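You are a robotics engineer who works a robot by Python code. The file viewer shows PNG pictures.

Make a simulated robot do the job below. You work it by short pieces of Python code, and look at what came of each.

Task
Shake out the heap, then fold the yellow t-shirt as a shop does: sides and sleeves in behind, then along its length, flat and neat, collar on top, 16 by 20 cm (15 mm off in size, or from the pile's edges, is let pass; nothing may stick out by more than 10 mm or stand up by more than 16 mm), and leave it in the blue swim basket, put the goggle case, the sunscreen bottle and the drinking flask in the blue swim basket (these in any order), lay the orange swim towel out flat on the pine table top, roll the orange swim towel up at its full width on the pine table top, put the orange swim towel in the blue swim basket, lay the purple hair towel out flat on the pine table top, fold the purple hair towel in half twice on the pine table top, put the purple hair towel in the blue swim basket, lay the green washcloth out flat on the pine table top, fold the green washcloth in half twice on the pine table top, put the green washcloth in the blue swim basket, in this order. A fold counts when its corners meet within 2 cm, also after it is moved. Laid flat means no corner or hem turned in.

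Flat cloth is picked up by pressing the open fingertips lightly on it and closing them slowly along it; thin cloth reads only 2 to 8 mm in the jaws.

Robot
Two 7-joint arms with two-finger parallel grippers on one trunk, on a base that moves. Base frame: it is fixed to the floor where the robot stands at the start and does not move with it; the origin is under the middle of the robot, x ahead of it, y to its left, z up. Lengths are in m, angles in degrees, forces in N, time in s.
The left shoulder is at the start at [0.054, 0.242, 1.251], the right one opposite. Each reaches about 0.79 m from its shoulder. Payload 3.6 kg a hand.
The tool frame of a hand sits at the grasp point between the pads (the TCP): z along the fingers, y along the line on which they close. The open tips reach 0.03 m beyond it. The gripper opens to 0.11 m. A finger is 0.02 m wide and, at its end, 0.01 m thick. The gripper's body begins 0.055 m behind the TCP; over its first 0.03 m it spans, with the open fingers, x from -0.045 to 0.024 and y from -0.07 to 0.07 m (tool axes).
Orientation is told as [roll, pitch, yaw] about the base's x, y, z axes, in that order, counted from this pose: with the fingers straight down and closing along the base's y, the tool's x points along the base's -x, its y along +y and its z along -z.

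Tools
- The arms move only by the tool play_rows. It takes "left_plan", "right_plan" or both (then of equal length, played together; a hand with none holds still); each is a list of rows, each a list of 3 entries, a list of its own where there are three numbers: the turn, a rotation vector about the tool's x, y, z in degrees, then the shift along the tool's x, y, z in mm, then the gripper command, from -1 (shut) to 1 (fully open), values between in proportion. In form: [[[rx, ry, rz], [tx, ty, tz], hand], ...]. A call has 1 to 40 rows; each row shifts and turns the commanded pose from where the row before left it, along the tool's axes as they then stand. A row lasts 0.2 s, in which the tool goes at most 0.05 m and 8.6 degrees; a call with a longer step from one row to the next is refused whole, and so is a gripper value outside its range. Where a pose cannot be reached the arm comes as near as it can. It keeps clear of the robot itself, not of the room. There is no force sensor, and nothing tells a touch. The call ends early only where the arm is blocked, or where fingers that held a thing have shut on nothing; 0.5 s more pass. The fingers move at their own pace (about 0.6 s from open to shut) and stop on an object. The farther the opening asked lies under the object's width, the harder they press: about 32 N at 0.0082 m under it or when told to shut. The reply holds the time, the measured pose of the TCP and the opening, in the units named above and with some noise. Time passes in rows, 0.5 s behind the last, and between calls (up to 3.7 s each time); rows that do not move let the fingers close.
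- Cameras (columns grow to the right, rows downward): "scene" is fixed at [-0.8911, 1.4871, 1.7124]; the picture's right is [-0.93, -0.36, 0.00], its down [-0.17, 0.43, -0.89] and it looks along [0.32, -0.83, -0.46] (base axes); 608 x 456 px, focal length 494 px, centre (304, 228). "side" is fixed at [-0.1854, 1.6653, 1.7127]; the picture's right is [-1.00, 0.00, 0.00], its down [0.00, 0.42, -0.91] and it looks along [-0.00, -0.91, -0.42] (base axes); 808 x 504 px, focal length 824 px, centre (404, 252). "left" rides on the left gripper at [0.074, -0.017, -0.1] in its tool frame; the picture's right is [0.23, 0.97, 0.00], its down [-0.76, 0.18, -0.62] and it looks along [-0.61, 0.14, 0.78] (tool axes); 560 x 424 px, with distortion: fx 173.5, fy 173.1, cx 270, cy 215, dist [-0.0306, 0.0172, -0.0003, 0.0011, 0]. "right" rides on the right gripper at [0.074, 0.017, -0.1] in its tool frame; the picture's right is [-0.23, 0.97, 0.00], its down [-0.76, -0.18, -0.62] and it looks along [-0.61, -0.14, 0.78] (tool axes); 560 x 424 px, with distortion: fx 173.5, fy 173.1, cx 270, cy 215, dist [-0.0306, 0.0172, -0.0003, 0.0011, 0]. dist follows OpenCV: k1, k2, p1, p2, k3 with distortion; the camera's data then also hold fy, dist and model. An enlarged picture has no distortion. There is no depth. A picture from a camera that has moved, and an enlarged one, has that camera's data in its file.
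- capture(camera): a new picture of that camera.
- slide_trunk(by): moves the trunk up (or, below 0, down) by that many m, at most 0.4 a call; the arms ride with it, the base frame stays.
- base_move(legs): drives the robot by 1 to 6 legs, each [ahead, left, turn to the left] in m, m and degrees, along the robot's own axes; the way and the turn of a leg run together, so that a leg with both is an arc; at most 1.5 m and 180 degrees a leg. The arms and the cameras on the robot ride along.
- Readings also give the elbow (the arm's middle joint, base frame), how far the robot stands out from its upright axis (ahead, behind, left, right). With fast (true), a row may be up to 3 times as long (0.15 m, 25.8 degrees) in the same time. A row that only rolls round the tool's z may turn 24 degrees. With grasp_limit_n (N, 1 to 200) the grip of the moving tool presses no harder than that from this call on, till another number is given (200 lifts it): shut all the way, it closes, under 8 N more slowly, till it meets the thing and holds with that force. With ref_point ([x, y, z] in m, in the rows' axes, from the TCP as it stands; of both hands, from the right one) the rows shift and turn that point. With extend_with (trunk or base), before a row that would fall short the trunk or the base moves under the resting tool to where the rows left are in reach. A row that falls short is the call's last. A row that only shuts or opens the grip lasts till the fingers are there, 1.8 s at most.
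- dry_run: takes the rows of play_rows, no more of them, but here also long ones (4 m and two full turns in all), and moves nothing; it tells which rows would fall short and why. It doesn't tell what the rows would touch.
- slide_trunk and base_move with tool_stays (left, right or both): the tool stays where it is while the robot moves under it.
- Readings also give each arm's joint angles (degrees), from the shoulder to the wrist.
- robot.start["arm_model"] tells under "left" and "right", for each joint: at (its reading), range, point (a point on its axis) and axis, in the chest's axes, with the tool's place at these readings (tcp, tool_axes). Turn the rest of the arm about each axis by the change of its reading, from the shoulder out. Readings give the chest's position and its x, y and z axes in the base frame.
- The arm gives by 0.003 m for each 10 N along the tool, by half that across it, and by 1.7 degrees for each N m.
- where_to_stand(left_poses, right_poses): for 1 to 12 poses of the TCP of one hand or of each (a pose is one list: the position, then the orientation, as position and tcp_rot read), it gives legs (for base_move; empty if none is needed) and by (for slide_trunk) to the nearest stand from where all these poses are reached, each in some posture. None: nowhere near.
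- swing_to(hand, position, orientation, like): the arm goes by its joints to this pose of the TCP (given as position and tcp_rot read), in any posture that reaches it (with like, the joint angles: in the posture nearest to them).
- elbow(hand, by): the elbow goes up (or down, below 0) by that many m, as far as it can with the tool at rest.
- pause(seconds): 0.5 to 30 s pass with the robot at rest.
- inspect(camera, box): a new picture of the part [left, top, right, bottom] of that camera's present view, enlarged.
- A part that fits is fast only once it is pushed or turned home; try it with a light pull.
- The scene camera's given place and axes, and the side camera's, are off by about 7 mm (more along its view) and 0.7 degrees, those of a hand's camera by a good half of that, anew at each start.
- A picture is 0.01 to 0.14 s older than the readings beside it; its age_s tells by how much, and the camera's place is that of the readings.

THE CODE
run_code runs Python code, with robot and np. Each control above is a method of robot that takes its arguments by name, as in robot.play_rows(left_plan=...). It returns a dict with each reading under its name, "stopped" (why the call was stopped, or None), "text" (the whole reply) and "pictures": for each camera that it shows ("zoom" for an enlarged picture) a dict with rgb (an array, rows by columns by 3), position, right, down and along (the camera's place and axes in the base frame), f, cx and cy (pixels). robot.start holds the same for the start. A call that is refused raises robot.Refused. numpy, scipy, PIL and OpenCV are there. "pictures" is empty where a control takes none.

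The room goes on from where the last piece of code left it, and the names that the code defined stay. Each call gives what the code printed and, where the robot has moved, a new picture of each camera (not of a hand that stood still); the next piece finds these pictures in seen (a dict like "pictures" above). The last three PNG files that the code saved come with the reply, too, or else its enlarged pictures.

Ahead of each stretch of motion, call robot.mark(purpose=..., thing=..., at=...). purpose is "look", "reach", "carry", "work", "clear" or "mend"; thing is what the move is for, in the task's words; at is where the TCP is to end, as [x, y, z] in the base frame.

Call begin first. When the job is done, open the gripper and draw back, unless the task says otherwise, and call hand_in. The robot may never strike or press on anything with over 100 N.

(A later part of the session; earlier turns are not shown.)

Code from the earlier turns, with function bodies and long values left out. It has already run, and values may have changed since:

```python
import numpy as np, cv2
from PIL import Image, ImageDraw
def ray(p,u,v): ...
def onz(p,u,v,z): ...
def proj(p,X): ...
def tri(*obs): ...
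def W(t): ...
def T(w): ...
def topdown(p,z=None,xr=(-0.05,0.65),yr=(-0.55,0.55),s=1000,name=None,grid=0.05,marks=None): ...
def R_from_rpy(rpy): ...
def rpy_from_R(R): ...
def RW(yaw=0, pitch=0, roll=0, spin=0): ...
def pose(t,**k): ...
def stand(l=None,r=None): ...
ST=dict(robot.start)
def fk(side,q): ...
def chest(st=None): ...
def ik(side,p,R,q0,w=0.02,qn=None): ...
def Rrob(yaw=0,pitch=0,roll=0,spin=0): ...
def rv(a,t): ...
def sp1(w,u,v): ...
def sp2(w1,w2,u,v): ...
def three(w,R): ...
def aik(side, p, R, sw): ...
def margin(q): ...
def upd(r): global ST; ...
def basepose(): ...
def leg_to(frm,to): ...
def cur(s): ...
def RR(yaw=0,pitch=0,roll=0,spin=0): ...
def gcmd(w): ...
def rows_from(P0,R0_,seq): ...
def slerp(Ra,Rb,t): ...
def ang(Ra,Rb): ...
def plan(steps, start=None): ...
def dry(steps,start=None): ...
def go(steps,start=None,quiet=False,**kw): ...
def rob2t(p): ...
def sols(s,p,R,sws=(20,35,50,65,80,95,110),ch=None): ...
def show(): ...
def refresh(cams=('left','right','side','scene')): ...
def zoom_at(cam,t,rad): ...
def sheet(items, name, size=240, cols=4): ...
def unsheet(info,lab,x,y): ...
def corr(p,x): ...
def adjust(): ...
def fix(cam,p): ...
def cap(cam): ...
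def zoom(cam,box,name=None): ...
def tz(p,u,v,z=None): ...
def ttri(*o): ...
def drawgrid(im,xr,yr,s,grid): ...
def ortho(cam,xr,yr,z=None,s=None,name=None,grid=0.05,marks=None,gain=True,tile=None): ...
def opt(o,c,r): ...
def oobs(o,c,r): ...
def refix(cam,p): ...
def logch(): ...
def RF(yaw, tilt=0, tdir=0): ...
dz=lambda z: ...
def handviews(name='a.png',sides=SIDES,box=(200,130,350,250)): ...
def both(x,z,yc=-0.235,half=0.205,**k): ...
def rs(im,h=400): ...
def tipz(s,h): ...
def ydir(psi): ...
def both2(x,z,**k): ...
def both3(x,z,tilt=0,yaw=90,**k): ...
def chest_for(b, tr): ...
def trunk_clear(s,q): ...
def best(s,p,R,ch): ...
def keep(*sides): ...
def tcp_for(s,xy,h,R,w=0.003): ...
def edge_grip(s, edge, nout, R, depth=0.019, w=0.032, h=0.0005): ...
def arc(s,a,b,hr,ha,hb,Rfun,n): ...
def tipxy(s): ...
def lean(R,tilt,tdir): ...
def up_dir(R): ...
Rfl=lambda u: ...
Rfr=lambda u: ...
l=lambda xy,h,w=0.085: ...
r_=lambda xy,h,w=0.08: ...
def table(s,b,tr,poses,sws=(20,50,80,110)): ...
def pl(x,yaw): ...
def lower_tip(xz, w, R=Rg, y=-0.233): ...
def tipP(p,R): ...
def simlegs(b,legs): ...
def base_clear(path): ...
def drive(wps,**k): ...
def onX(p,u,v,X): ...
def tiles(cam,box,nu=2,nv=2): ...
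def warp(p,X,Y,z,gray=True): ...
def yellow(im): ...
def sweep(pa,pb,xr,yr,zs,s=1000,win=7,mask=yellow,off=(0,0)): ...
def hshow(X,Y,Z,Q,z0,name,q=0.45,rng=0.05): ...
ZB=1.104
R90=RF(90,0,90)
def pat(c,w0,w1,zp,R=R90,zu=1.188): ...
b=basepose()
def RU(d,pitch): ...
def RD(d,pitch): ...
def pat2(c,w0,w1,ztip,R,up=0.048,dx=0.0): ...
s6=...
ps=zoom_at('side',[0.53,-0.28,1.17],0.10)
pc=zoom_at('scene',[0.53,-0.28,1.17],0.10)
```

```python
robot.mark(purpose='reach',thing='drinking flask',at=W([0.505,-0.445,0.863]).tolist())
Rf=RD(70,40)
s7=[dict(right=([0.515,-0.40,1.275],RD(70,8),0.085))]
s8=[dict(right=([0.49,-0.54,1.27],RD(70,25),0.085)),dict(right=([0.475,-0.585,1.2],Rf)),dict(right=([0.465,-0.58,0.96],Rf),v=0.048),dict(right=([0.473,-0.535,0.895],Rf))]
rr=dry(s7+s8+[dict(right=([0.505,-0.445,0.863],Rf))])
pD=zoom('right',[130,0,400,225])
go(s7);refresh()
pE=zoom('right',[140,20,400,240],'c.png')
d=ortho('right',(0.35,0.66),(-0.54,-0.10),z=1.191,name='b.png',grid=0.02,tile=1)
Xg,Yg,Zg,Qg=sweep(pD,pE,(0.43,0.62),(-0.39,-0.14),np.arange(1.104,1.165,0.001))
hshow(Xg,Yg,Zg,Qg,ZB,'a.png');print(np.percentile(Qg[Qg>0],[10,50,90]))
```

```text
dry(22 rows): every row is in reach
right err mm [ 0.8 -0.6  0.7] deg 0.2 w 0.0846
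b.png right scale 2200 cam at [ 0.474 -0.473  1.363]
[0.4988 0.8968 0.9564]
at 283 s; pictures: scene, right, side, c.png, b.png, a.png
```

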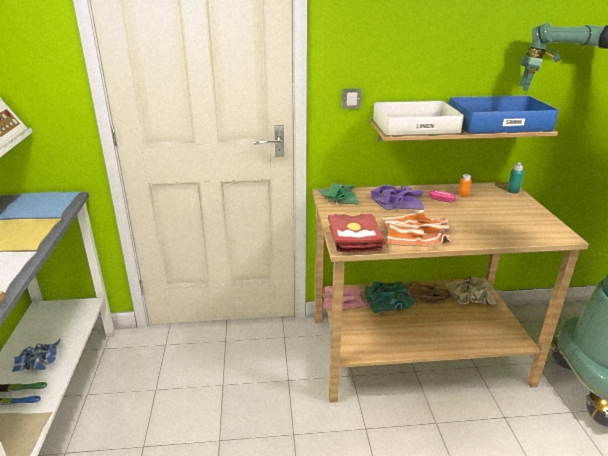

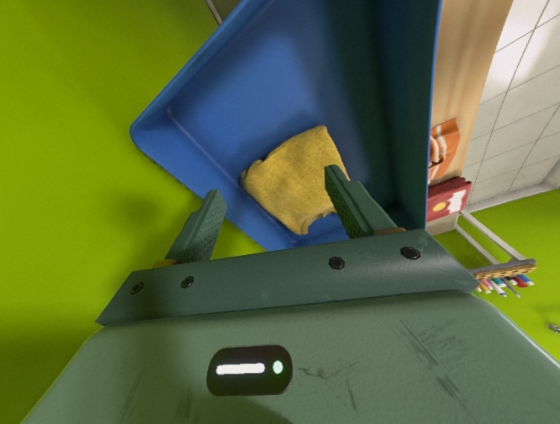

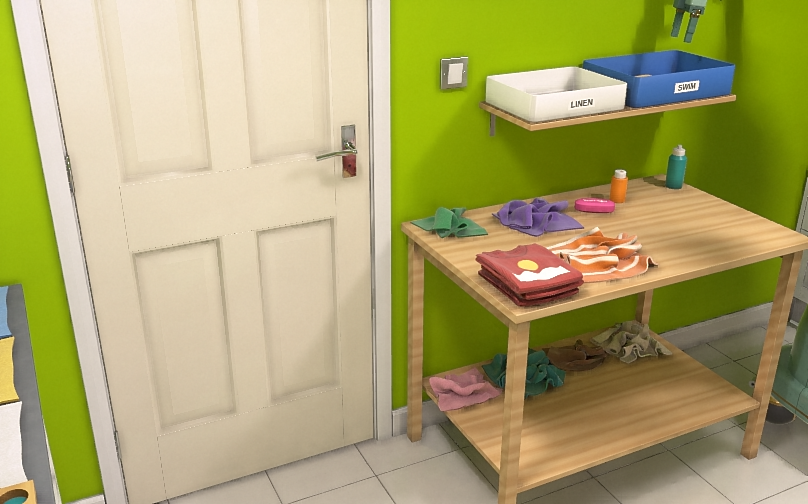

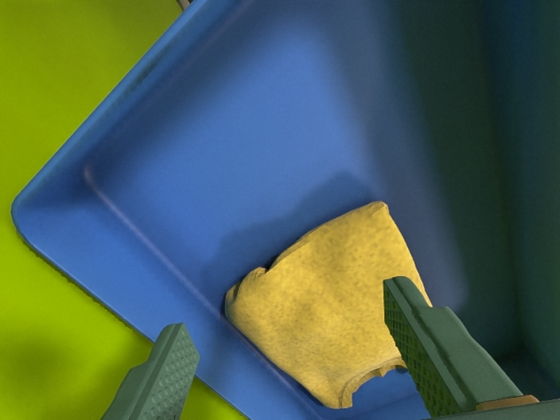

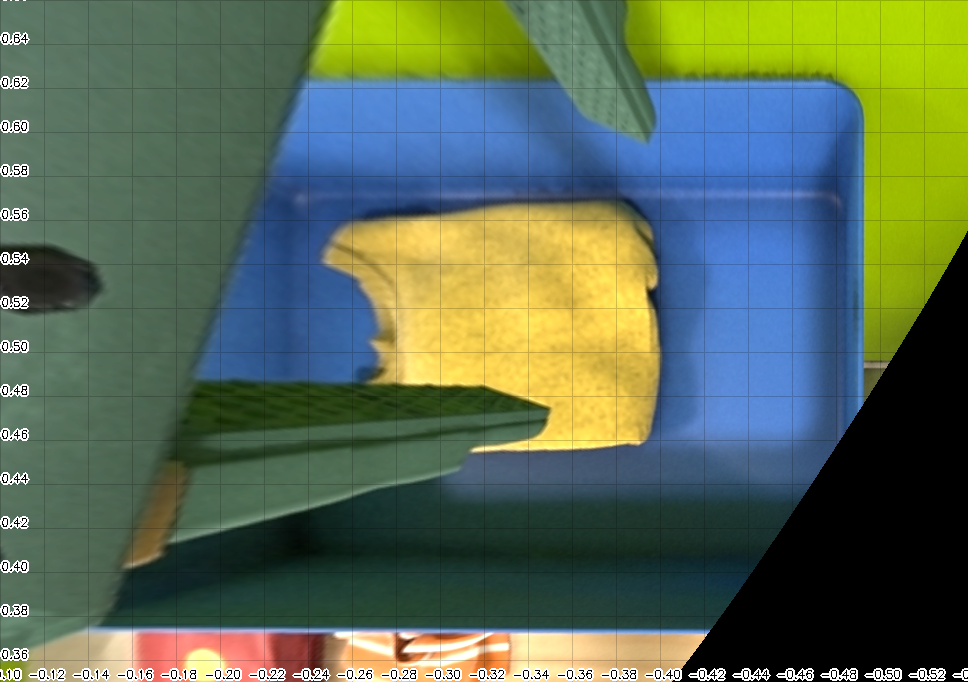

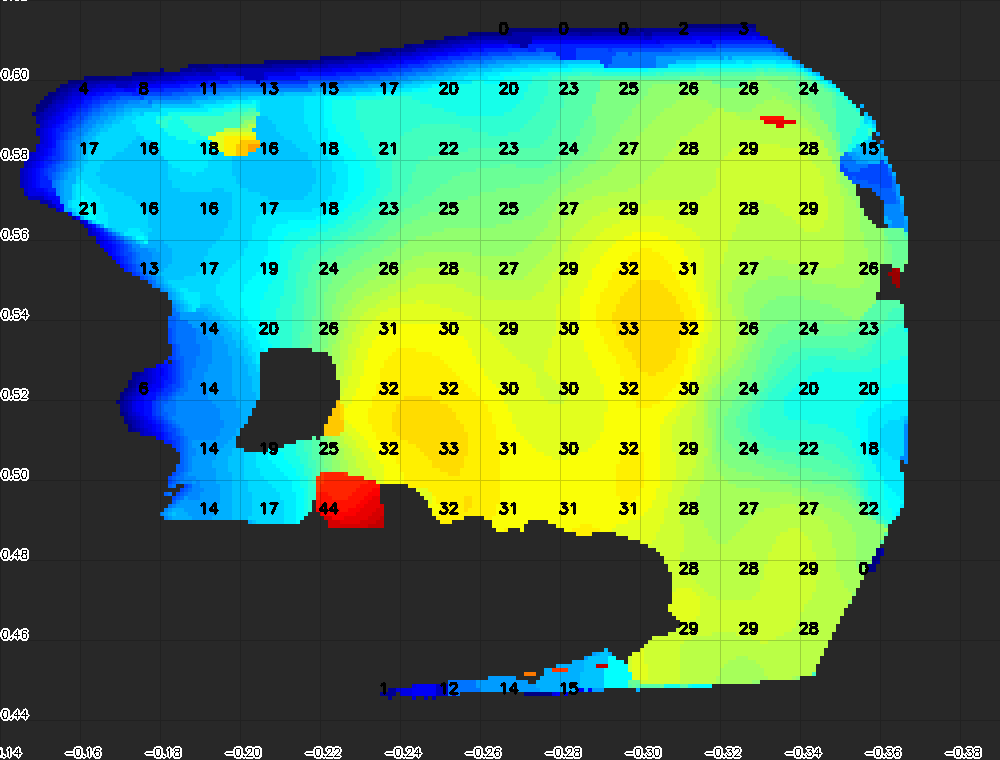

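```python
robot.mark(purpose='work',thing='yellow t-shirt',at=W([0.526,-0.275,1.141]).tolist())
Rp=RF(32,0,90)
s9=[dict(right=([0.526,-0.277,1.195],Rp,0.042)),dict(right=([0.526,-0.277,1.141],Rp,0.042),v=0.02),dict(right=([0.526,-0.277,1.1405],Rp,0.046),n=2),dict(right=([0.526,-0.277,1.2],Rp,0.046),v=0.03),dict(right=([0.52,-0.33,1.255],RD(50,4),0.085))]
rr=dry(s9)
if 'every row' in rr['text']:
    go(s9[:3]);go(s9[3:],start=keep('right'));refresh()
    pD=zoom('right',[140,10,410,235],'b.png')
    robot.mark(purpose='reach',thing='drinking flask',at=W([0.505,-0.445,0.863]).tolist())
    go([dict(right=([0.51,-0.43,1.275],RD(65,12),0.085))]);refresh(('right',))
    pE=zoom('right',[170,50,400,250],'c.png')
    Xg,Yg,Zg,Qg=sweep(pD,pE,(0.43,0.62),(-0.39,-0.14),np.arange(1.104,1.165,0.001))
    hshow(Xg,Yg,Zg,Qg,ZB,'a.png');print(np.percentile(Qg[Qg>0],[10,50,90]))
```

```text
dry(15 rows): every row is in reach
right err mm [ 0.7 -0.5  4.7] deg 0.2 w 0.0457
right err mm [ 0.1  0.1 -0.3] deg 0.4 w 0.0853
right err mm [-0.8 -0.9  0.9] deg 0.5 w 0.0853
[0.4086 0.9019 0.9639]
at 288 s; pictures: scene, right, side, b.png, c.png, a.png
```

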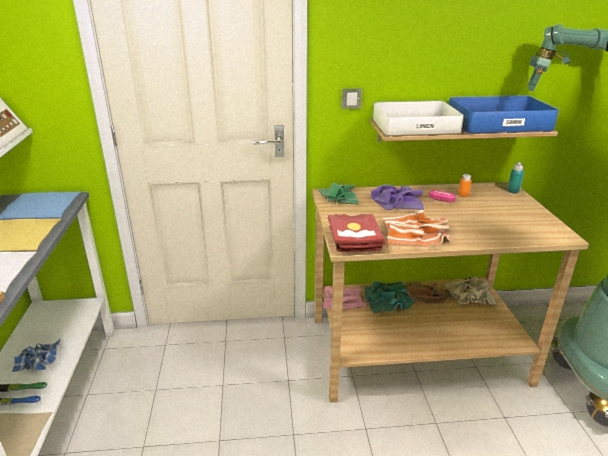

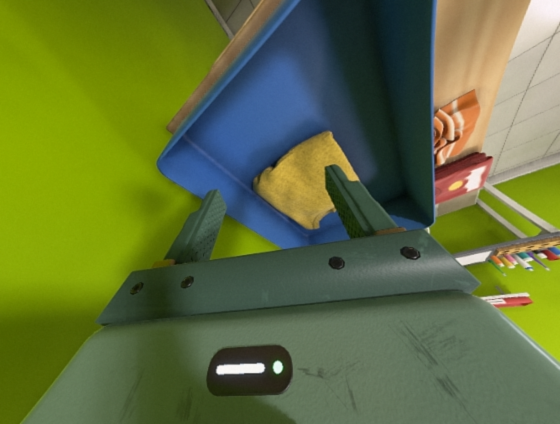

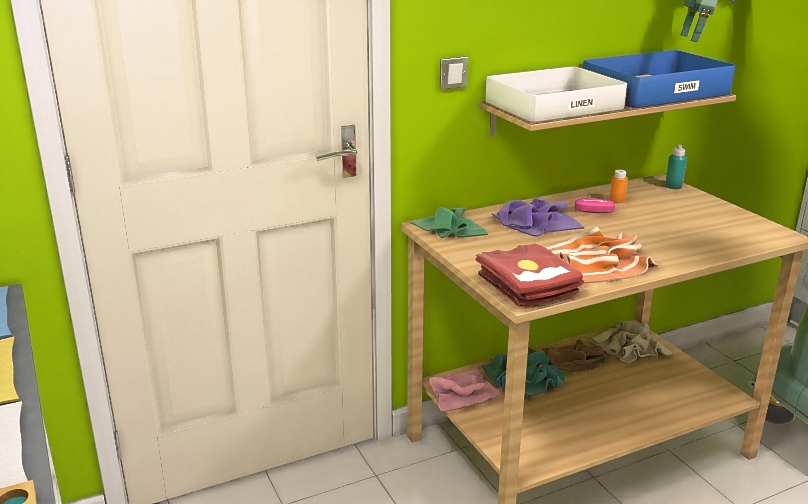

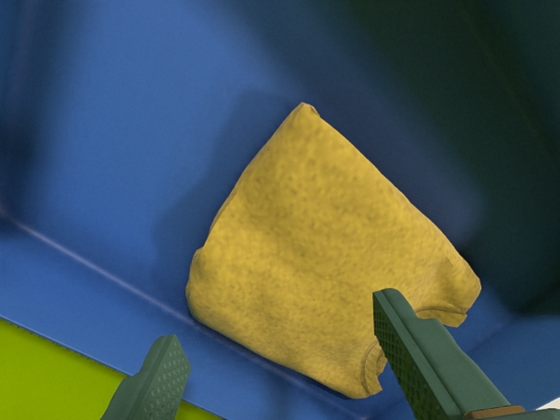

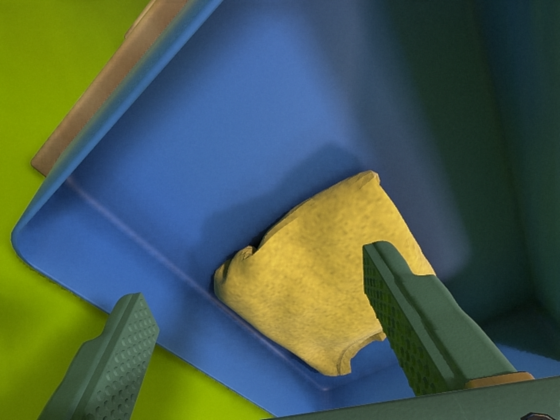

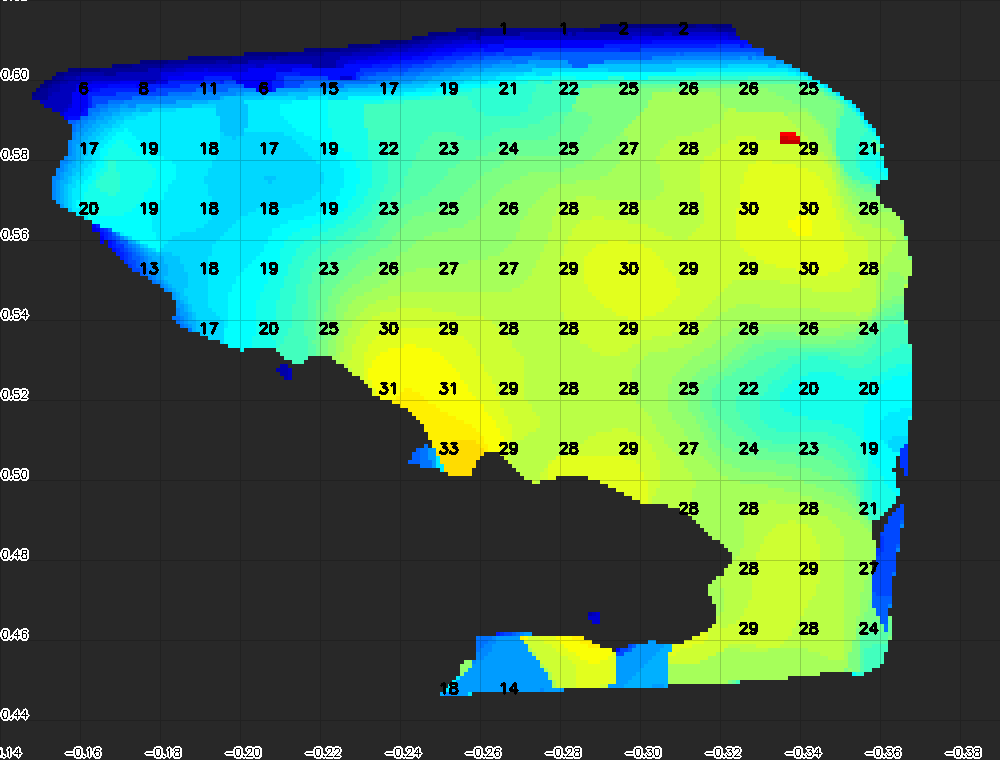

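```python
rr=dry(s8)
if 'every row' in rr['text']:
    go(s8);show();refresh()
    pF=zoom('right',[150,60,400,260],'c.png')
    ps=zoom_at('side',[0.505,-0.445,0.85],0.12);Image.fromarray(ps['rgb']).save('a.png')
    for z in (0.771,0.863,0.913): print(z,proj(pF,W([0.505,-0.445,z])).round(0),proj(ps,W([0.505,-0.445,z])).round(0))
```

```text
dry(14 rows): every row is in reach
right err mm [-0.3 -0.6  0.2] deg 0.4 w 0.0853
t 293.9 base [-0.0361 -0.7703 84.55  ] chest [-0.0373 -0.7654  1.4273] pitch 0.8 [-0.541, 0.222]
left [-0.1932 -0.4113  1.2402] z [-0.  0. -1.] y [-0.7   0.71  0.  ] w 0.085 q [ 108.   48. -108.  127.  124.  -94.   64.] elb [-0.47 -0.48  1.48]
right [ 0.4727 -0.5356  0.8952] z [ 0.22  0.6  -0.77] y [-0.94  0.34 -0.  ] w 0.0853 q [  46.   68. -123.   91.  -23.  -47.  159.] elb [ 0.49 -0.71  1.32]
0.771 [[273. 163.]] [[385. 393.]]
0.863 [[294. 294.]] [[410. 233.]]
0.913 [[307. 376.]] [[423. 145.]]
at 294 s; pictures: scene, right, side, c.png, a.png
```

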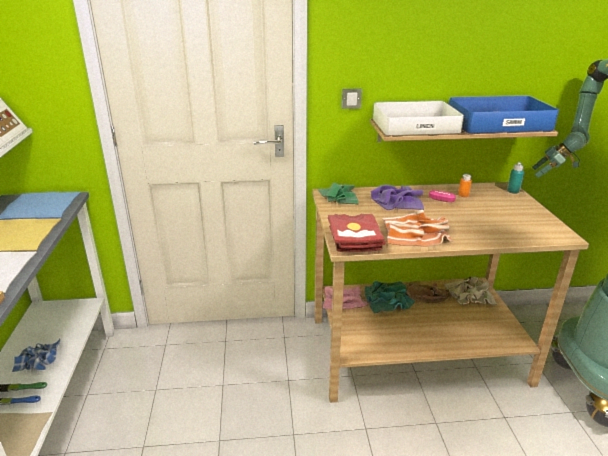

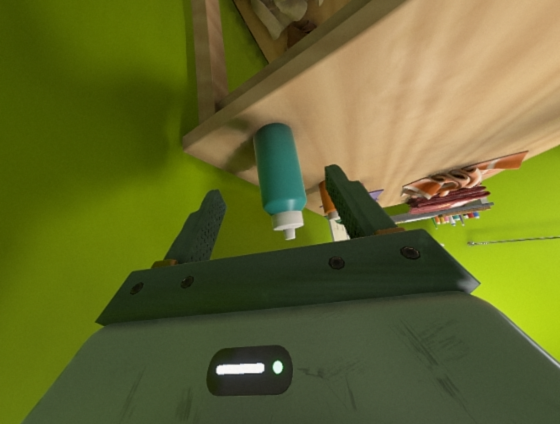

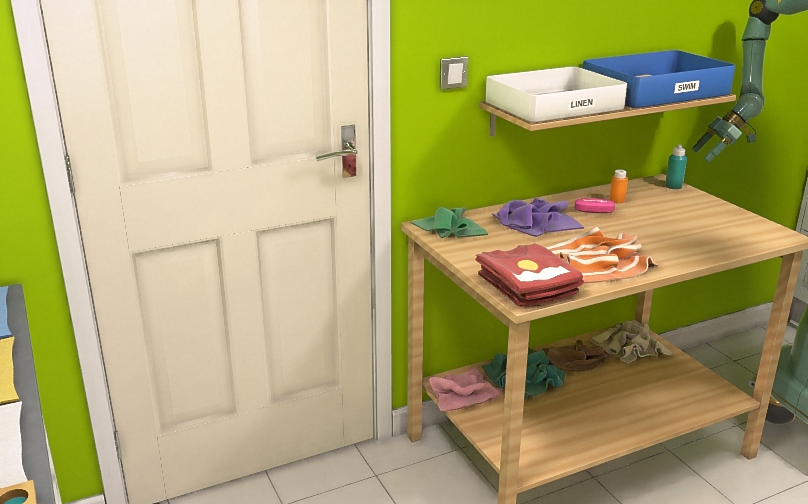

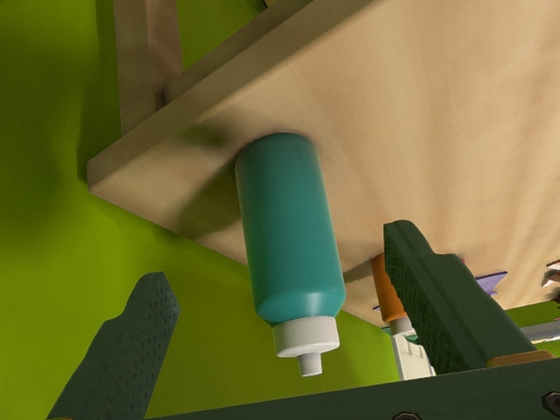

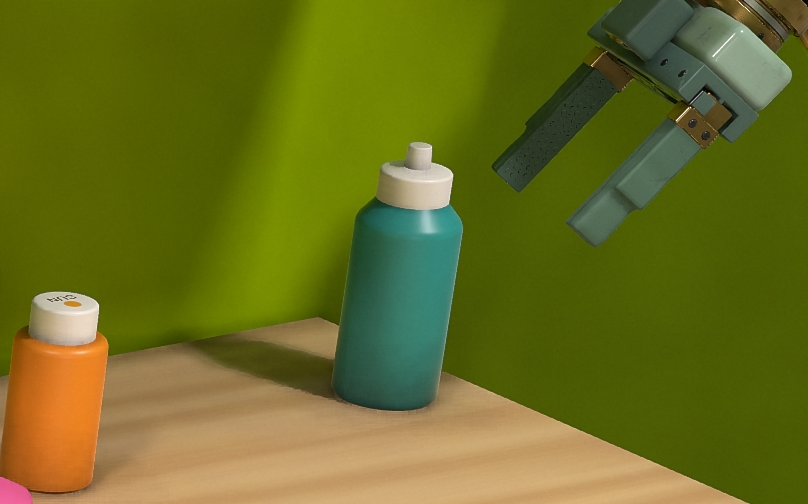

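```python
Rf=RD(70,39);Rput=RD(50,39)
g1=[dict(right=([0.5035,-0.4445,0.857],Rf,0.085),v=0.03)]
c1=[dict(right=([0.5035,-0.45,0.885],Rf),v=0.02),dict(right=([0.49,-0.55,0.94],Rf),v=0.04),dict(right=([0.495,-0.572,1.0],Rf)),dict(right=([0.52,-0.572,1.27],RD(58,39)),v=0.048),dict(right=([0.535,-0.54,1.305],Rput)),dict(right=([0.562,-0.46,1.305],Rput)),dict(right=([0.565,-0.449,1.27],Rput),v=0.03),dict(right=([0.565,-0.449,1.205],Rput),v=0.03)]
rr=dry(g1+c1)
```

```text
dry(27 rows): every row is in reach
at 294 s; pictures: scene, side
```

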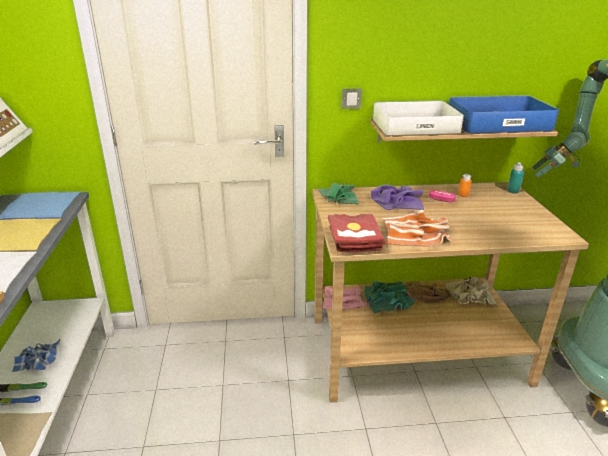

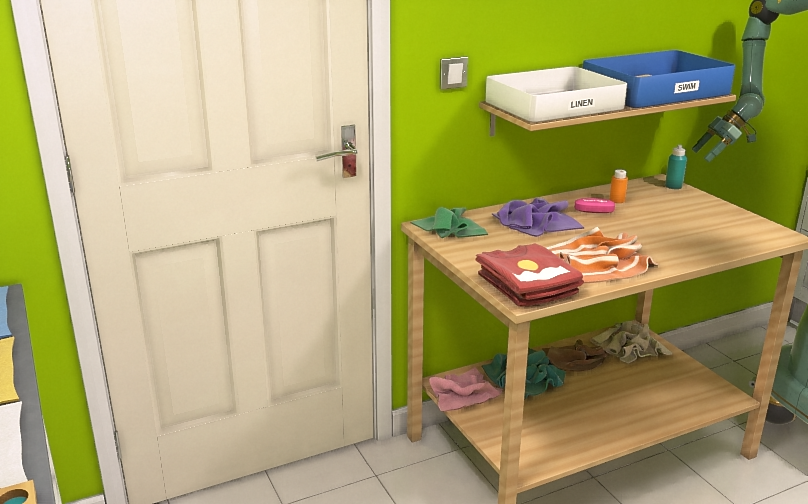

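```python
go(g1)
go([dict(right=(None,None,0.0),n=1)],start=keep('right'),grasp_limit_n=16)
show()
if 0.048<ST['right_gripper_width']<0.06:
    robot.mark(purpose='carry',thing='drinking flask',at=W([0.565,-0.449,1.193]).tolist())
    go(c1[:-1],start=keep('right'));show();refresh()
    pF=zoom('right',[120,20,420,260],'c.png')
    ps=zoom_at('side',[0.55,-0.445,1.22],0.13);Image.fromarray(ps['rgb']).save('a.png')
    pc=zoom_at('scene',[0.55,-0.445,1.22],0.13);Image.fromarray(pc['rgb']).save('b.png')
```

```text
right err mm [ 0.5  0.5 -0.2] deg 0.2 w 0.0853
right err mm [ 1.2 -0.3  0.4] deg 0.3 w 0.0544
t 296.9 base [-0.0361 -0.7703 84.55  ] chest [-0.0371 -0.7653  1.4274] pitch 0.8 [-0.541, 0.222]
left [-0.193  -0.4111  1.24  ] z [-0.  0. -1.] y [-0.7   0.72  0.  ] w 0.085 q [ 108.   48. -108.  127.  124.  -94.   64.] elb [-0.47 -0.48  1.48]
right [ 0.5047 -0.4448  0.8574] z [ 0.21  0.59 -0.78] y [-0.94  0.34  0.  ] w 0.0544 q [  38.   57. -105.   65.  -27.  -25.  149.] elb [ 0.46 -0.68  1.27]
right err mm [ 0.7 -0.8  0. ] deg 0.3 w 0.0544
t 301.5 base [-0.0361 -0.7703 84.55  ] chest [-0.0376 -0.7654  1.4273] pitch 0.8 [-0.541, 0.222]
left [-0.1935 -0.4112  1.24  ] z [-0.  0. -1.] y [-0.7   0.71  0.  ] w 0.085 q [ 108.   48. -108.  127.  124.  -94.   64.] elb [-0.47 -0.48  1.48]
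right [ 0.5657 -0.4498  1.27  ] z [ 0.4   0.49 -0.78] y [-0.77  0.64  0.01] w 0.0544 q [ -2. 129. -33. 117.  65. -30.  99.] elb [ 0.46 -0.76  1.61]
at 302 s; pictures: scene, right, side, c.png, a.png, b.png
```

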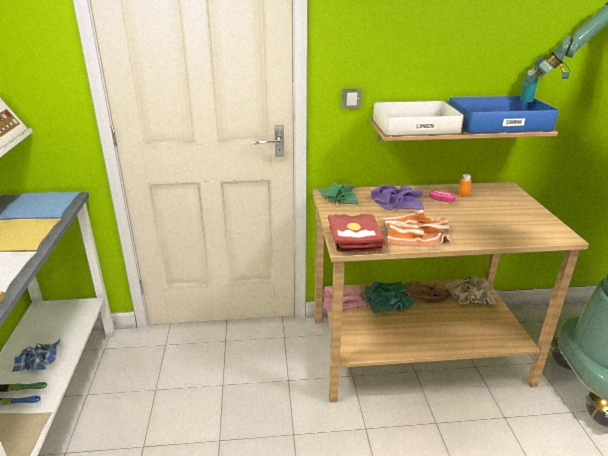

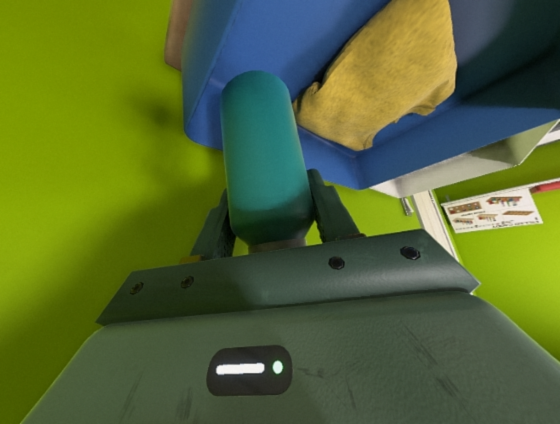

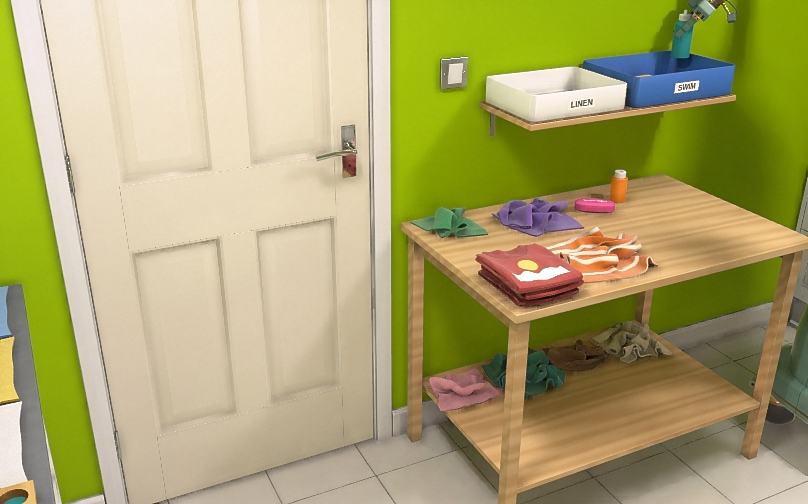

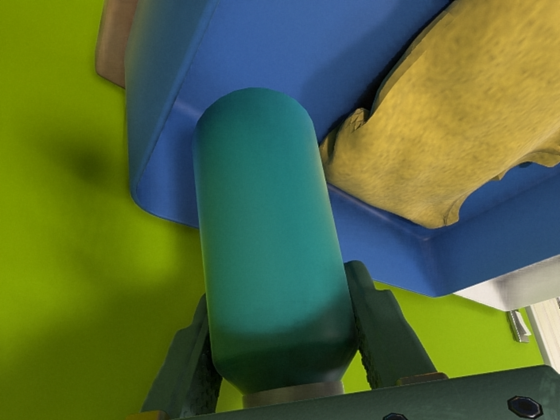

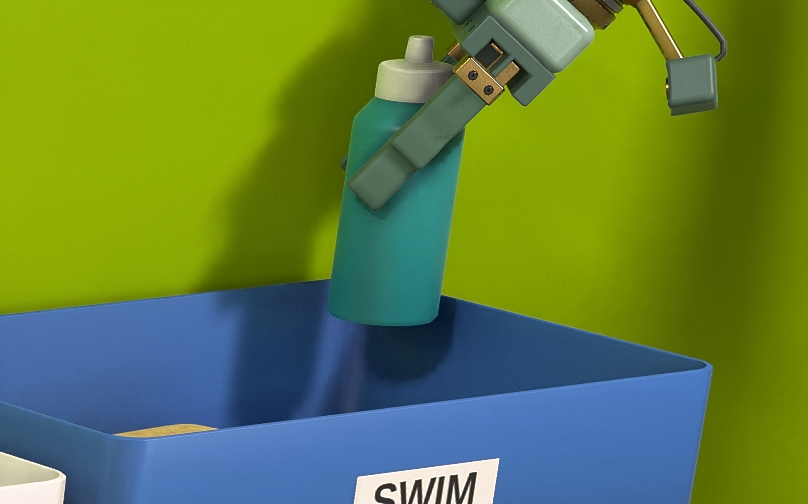

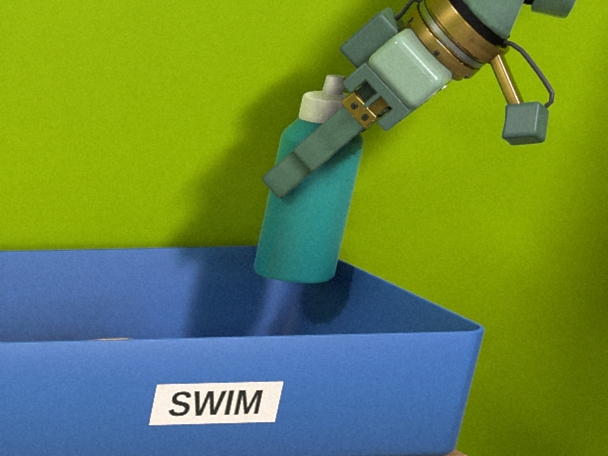

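```python
go([dict(right=([0.565,-0.449,1.205],Rput),v=0.03),dict(right=([0.565,-0.449,1.1905],Rput),v=0.008)],start=keep('right'));show()
refresh();pF=zoom('right',[120,20,420,260],'c.png')
ps=zoom_at('side',[0.55,-0.445,1.22],0.13);Image.fromarray(ps['rgb']).save('a.png')
```

```text
right err mm [ 0.6 -1.3  0.6] deg 0.2 w 0.0544
t 302.9 base [-0.0361 -0.7703 84.55  ] chest [-0.0374 -0.7656  1.4273] pitch 0.8 [-0.541, 0.222]
left [-0.1933 -0.4113  1.2401] z [-0.  0. -1.] y [-0.7   0.71  0.  ] w 0.085 q [ 108.   48. -108.  127.  124.  -94.   64.] elb [-0.47 -0.48  1.48]
right [ 0.5656 -0.4503  1.1911] z [ 0.4   0.48 -0.78] y [-0.77  0.64  0.  ] w 0.0544 q [ -4. 112. -32. 115.  51. -41. 106.] elb [ 0.5  -0.76  1.53]
at 303 s; pictures: scene, right, side, c.png, a.png
```

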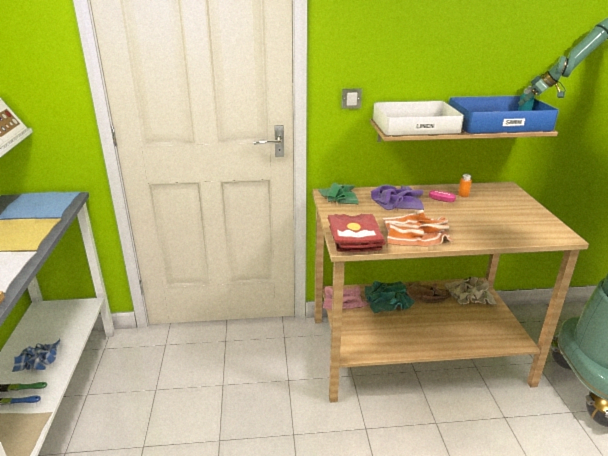

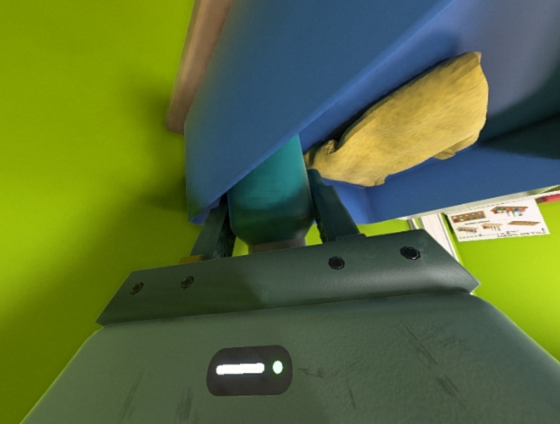

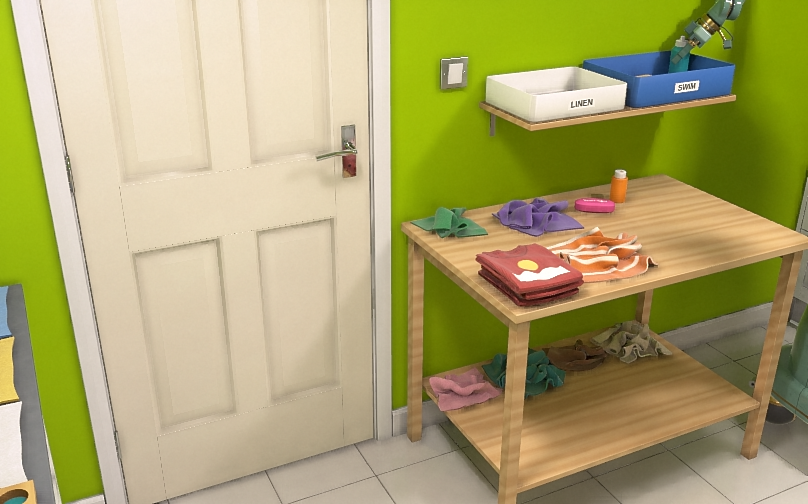

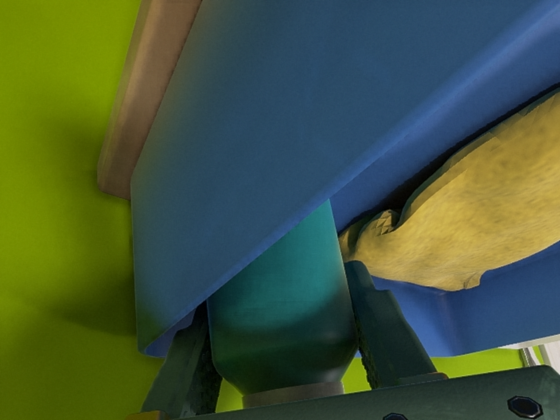

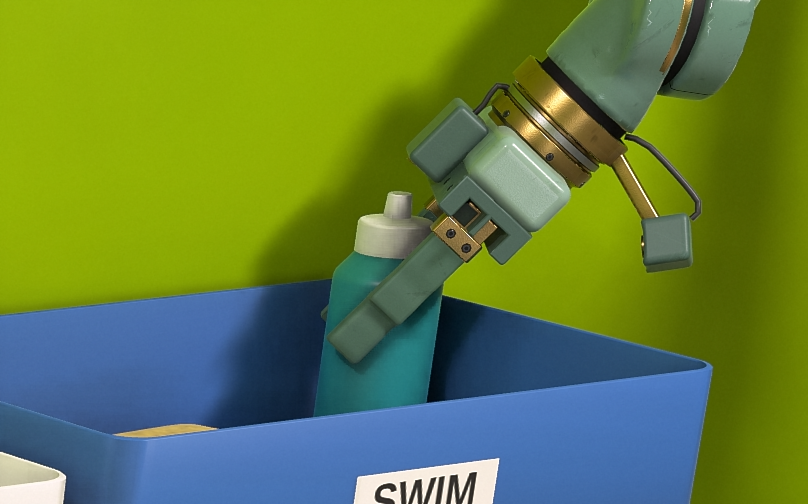

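```python
go([dict(right=([0.565,-0.449,1.1885],Rput),n=1)],start=keep('right'))
robot.mark(purpose='clear',thing='drinking flask',at=W([0.50,-0.51,1.31]).tolist())
pp=np.array([0.565,-0.449,1.189])
go([dict(right=(pp,Rput,0.066),n=2),dict(right=(pp-Rput[:,2]*0.03+dz(0.01),Rput,0.068),n=2),dict(right=(pp-Rput[:,2]*0.085+dz(0.03),Rput,0.075),n=2),dict(right=([0.47,-0.52,1.32],RD(60,30),0.078),n=2)],start=keep('right'),grasp_limit_n=200);show()
refresh();ps=zoom_at('side',[0.55,-0.445,1.22],0.13);Image.fromarray(ps['rgb']).save('a.png')
ps=zoom_at('side',[0.46,-0.14,0.8],0.10);Image.fromarray(ps['rgb']).save('b.png')
pc=zoom_at('scene',[0.46,-0.14,0.8],0.10);Image.fromarray(pc['rgb']).save('c.png')
for bb in ([-0.31,-0.36,75],[-0.31,-0.30,60],[-0.31,-0.25,50]):
    table('right',bb,1.35,[('case',[0.45,-0.078,0.795],RU(47,40)),('out',[0.29,-0.2,0.9],RU(30,40)),('mid',[0.28,-0.3,1.15],RU(12,40)),('up',[0.3,-0.38,1.27],RU(12,40)),('put',[0.50,-0.41,1.128],RU(12,40)),
        ('sun',[0.48,-0.205,0.83],RU(10,42)),('sunput',[0.41,-0.455,1.165],RU(-40,42))],sws=(20,35,50,65,80))
```

```text
right err mm [ 0.5 -1.1  2.6] deg 0.2 w 0.0544
right err mm [ 0.5 -1.4 -0.2] deg 0.3 w 0.0785
t 306.3 base [-0.0361 -0.7703 84.55  ] chest [-0.0369 -0.7651  1.427 ] pitch 0.8 [-0.541, 0.222]
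left [-0.1929 -0.4109  1.2401] z [-0.  0. -1.] y [-0.7   0.72  0.  ] w 0.085 q [ 108.   48. -108.  127.  124.  -94.   64.] elb [-0.47 -0.48  1.48]
right [ 0.4705 -0.5214  1.3198] z [ 0.25  0.44 -0.87] y [-0.87  0.5   0.01] w 0.0785 q [ 15. 145. -40. 136.  97. -27.  66.] elb [ 0.39 -0.82  1.67]
base [-0.31, -0.36, 75] 1.35 shoulder [-0.07 -0.39  1.35]
   case []
   out [(20, 39, 22, -66, -130), (35, 39, 22, -64, -115), (50, 39, 21, -63, -101), (65, 38, 21, -62, -86), (80, 39, 20, -61, -71)]
   mid []
   up [(20, 3, 124, -159, -69), (35, 3, 109, -132, -82)]
   put [(20, 33, 64, -94, -139), (35, 27, 68, -85, -134), (50, 12, 71, -74, -129)]
   sun [(20, 34, 8, -35, -125), (35, 34, 14, -35, -115), (50, 34, 19, -34, -106), (65, 34, 24, -32, -96), (80, 34, 29, -31, -87)]
   sunput [(20, 13, 67, -151, -58), (35, 19, 75, -145, -49), (50, 12, 80, -135, -44)]
base [-0.31, -0.3, 60] 1.35 shoulder [-0.08 -0.39  1.35]
   case []
   out [(20, 36, 23, -65, -136), (35, 42, 24, -64, -122), (50, 42, 23, -62, -108), (65, 42, 22, -61, -93), (80, 42, 21, -59, -78)]
   mid [(20, 3, 73, -139, -91), (35, 3, 73, -128, -84), (50, 3, 72, -117, -78), (65, 3, 70, -105, -72), (65, 3, 70, -105, -72), (80, 3, 67, -93, -66)]
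   up [(20, 6, 120, -158, -73), (35, 6, 107, -132, -84), (50, 0, 101, -112, -89)]
   put [(20, 31, 63, -93, -141), (35, 36, 67, -84, -136), (50, 31, 71, -74, -132), (50, 18, 71, -74, -132), (65, 12, 74, -64, -127), (65, 25, 74, -64, -127), (80, 39, 76, -52, -124)]
   sun [(20, 20, 5, -27, -131), (35, 20, 13, -27, -124), (50, 20, 20, -26, -116), (65, 20, 28, -25, -109), (80, 20, 35, -24, -102)]
   sunput [(20, 17, 62, -147, -63), (35, 22, 72, -142, -53), (50, 31, 77, -133, -48), (50, 19, 77, -133, -48), (65, 8, 80, -122, -44), (65, 31, 80, -122, -44), (80, 35, 82, -109, -41)]
base [-0.31, -0.25, 50] 1.35 shoulder [-0.1  -0.38  1.35]
   case []
   out [(20, 29, 26, -64, -143), (35, 42, 26, -62, -130), (50, 44, 26, -60, -116), (65, 44, 24, -57, -101), (80, 44, 22, -55, -86)]
   mid [(20, 6, 71, -135, -98), (35, 6, 72, -125, -91), (50, 6, 71, -114, -85), (65, 6, 69, -102, -79), (65, 6, 69, -102, -79), (80, 6, 67, -90, -73)]
   up [(20, 10, 114, -152, -82), (35, 10, 104, -129, -91), (35, 10, 104, -129, -91), (50, 9, 99, -110, -95), (50, 10, 99, -110, -95), (65, 10, 95, -93, -97)]
   put [(20, 26, 62, -90, -146), (35, 31, 67, -82, -141), (50, 35, 72, -73, -137), (65, 39, 76, -62, -133), (80, 5, 79, -51, -130), (80, 21, 79, -51, -130)]
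   sun []
   sunput [(20, 24, 56, -140, -71), (35, 27, 66, -137, -61), (50, 35, 73, -129, -54), (65, 31, 77, -119, -50), (65, 8, 77, -119, -50), (80, 40, 80, -107, -47)]
at 306 s; pictures: scene, right, side, a.png, b.png, c.png
```

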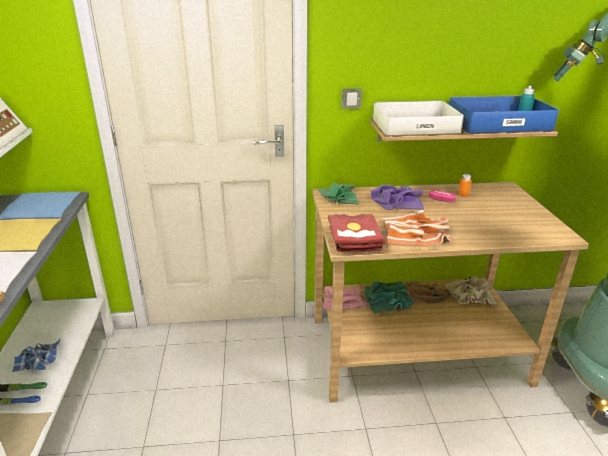

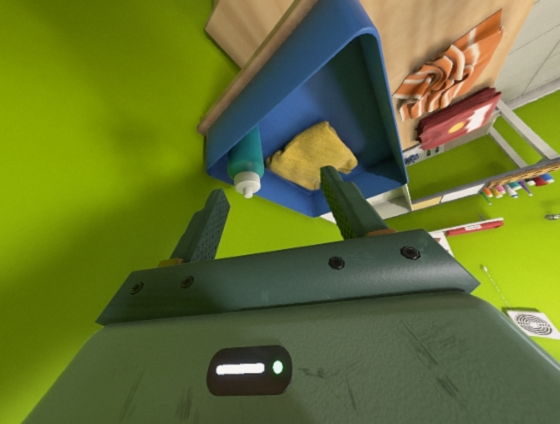

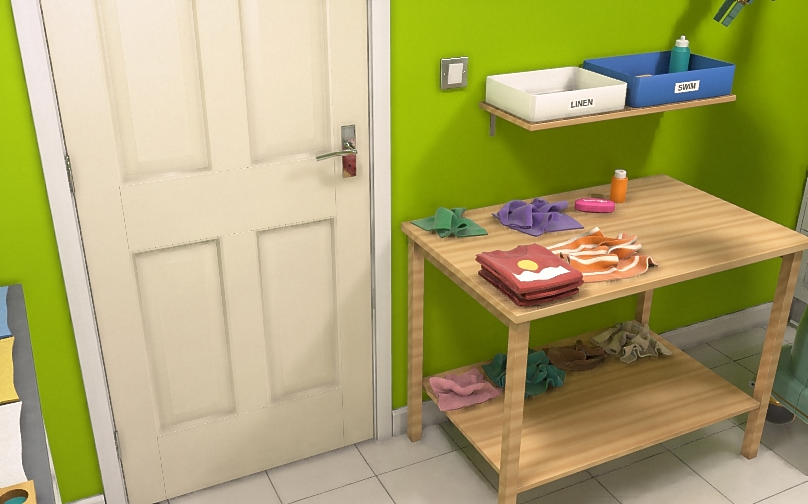

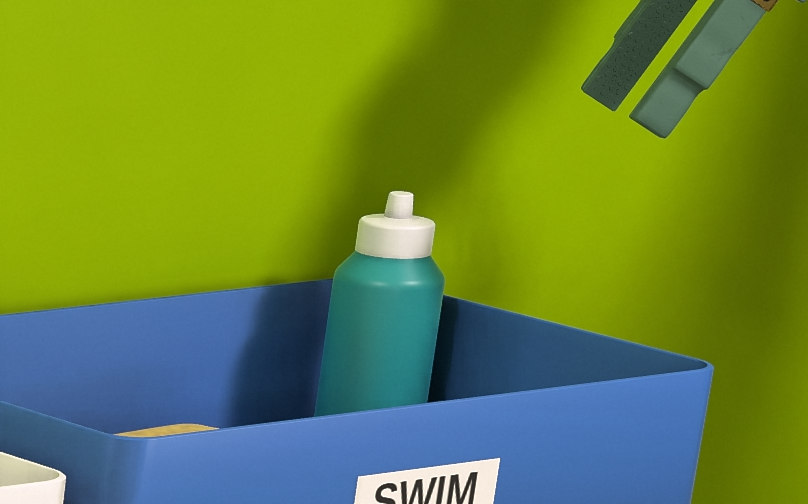

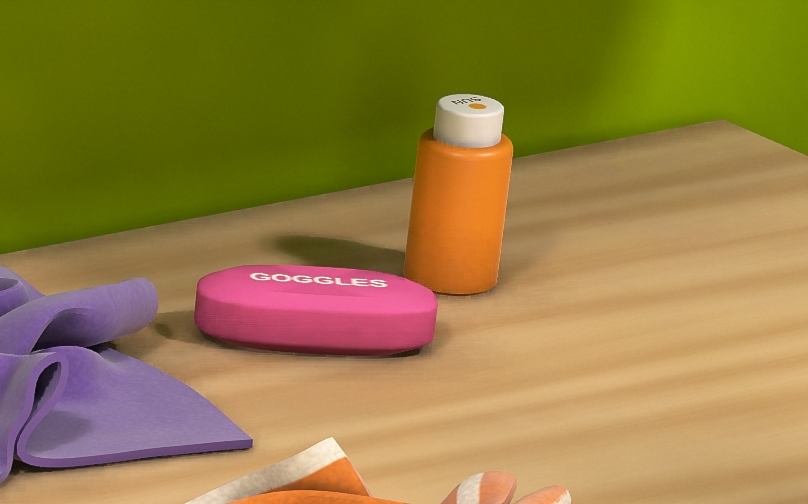

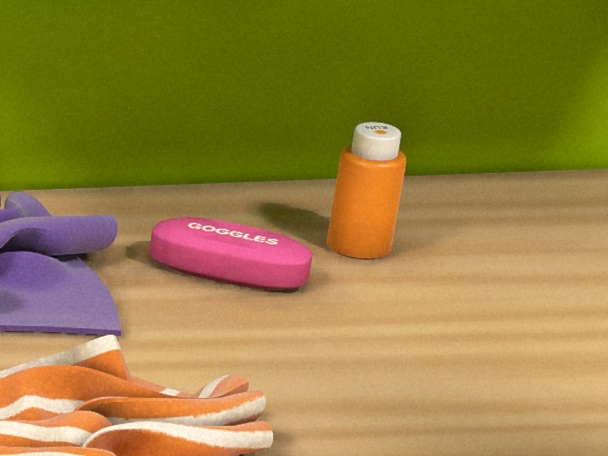

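```python
print('cap top',ttri((ps,470,103),(pc,377,130)))
print('sun base',tz(ps,451,283).round(4),tz(pc,359,249).round(4))
print('G',ttri((ps,255,277),(pc,192,227)),'S',ttri((ps,381,283),(pc,273,242)))
poses=[('case',[0.45,-0.078,0.795],RU(47,40)),('out',[0.29,-0.24,0.9],RU(25,40)),('mid',[0.28,-0.38,1.15],RU(12,40)),('up',[0.3,-0.41,1.27],RU(12,40)),('put',[0.50,-0.41,1.128],RU(12,40)),
        ('sun',[0.48,-0.205,0.83],RU(5,42)),('smid',[0.31,-0.38,1.15],RU(-15,42)),('sunput',[0.41,-0.455,1.165],RU(-35,42))]
res=[]
for h_ in (35,50,65,80):
  for y_ in (-0.26,-0.2,-0.14,-0.08):
    x_=-0.27
    while base_clear([[x_,y_,h_]])<0.02: x_-=0.005
    for tr in (1.24,1.30,1.36):
        ch=chest_for([x_,y_,h_],tr);o=[best('right',p,R,ch) for n_,p,R in poses]
        if all(a is not None for a in o): res.append((min(a[1] for a in o),round(x_,3),y_,h_,tr,[a[1] for a in o]))
for a in sorted(res,reverse=True)[:12]: print(a)
```

```text
cap top (array([ 0.4836, -0.1918,  0.8692]), [0.0, 0.0])
sun base [ 0.4793 -0.1899  0.771 ] [ 0.4816 -0.1925  0.771 ]
G (array([ 0.4683, -0.0509,  0.801 ]), [0.0004, 0.0004]) S (array([ 0.4299, -0.1003,  0.8034]), [0.0001, 0.0001])
(14, -0.305, -0.08, 35, 1.24, [22, 26, 19, 35, 14, 60, 19, 49])
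(13, -0.305, -0.14, 35, 1.24, [20, 25, 13, 29, 25, 57, 16, 46])
(5, -0.32, -0.26, 50, 1.24, [12, 23, 5, 21, 40, 58, 11, 39])
(3, -0.32, -0.14, 50, 1.3, [19, 32, 13, 3, 16, 49, 14, 37])
at 306 s; pictures: none, as the robot has not moved
```

```python
robot.mark(purpose='reach',thing='goggle case',at=W([0.452,-0.07,0.797]).tolist())
r=drive([[-0.22,-0.74,75],[-0.335,-0.55,60],[-0.307,-0.11,35]])
if r is not None and not r.get('stopped'):
    upd(robot.slide_trunk(by=1.24-T(ST['chest_position'])[2] if 'chest_position' in ST else -0.187));show()
print([k for k in ST.keys()])
```

```text
clearance 0.027
t 313.2 base [-0.302  -0.1159 35.15  ] chest [-0.2952 -0.1114  1.4273] pitch 1.1 [-0.541, 0.222]
left [-0.1258  0.2367  1.2398] z [ 0.  0. -1.] y [0.09 1.   0.  ] w 0.085 q [ 108.   48. -108.  127.  124.  -94.   64.] elb [-0.36  0.4   1.48]
right [ 0.2188 -0.3414  1.3203] z [ 0.49  0.09 -0.87] y [-0.18  0.98  0.  ] w 0.0785 q [ 15. 146. -40. 136.  97. -27.  66.] elb [-0.06 -0.48  1.67]
t 316.1 base [-0.3021 -0.1162 35.25  ] chest [-0.2702 -0.0948  1.2399] pitch 6.0 [-0.354, 0.409]
left [-0.127   0.2349  1.0538] z [ 0.  0. -1.] y [0.09 1.   0.  ] w 0.085 q [ 113.   50. -108.  134.  123.  -95.   70.] elb [-0.34  0.42  1.3 ]
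right [ 0.2181 -0.3426  1.1339] z [ 0.49  0.09 -0.87] y [-0.18  0.98  0.  ] w 0.0785 q [ 28. 147. -46. 140.  98. -29.  62.] elb [-0.07 -0.48  1.48]
['stopped', 'text', 'clock', 'left_position', 'left_tcp_rot', 'left_gripper_width', 'left_joint angles', 'left_elbow', 'right_position', 'right_tcp_rot', 'right_gripper_width', 'right_joint angles', 'right_elbow', 'trunk travel left (down, up)', 'robot x, y, heading', 'stands out', 'chest position', 'chest axes', 'pictures', 'arm_model', "right joints allow a turn about the tool's z of", "left joints allow a turn about the tool's z of"]
at 316 s; pictures: scene, right, left, side
```

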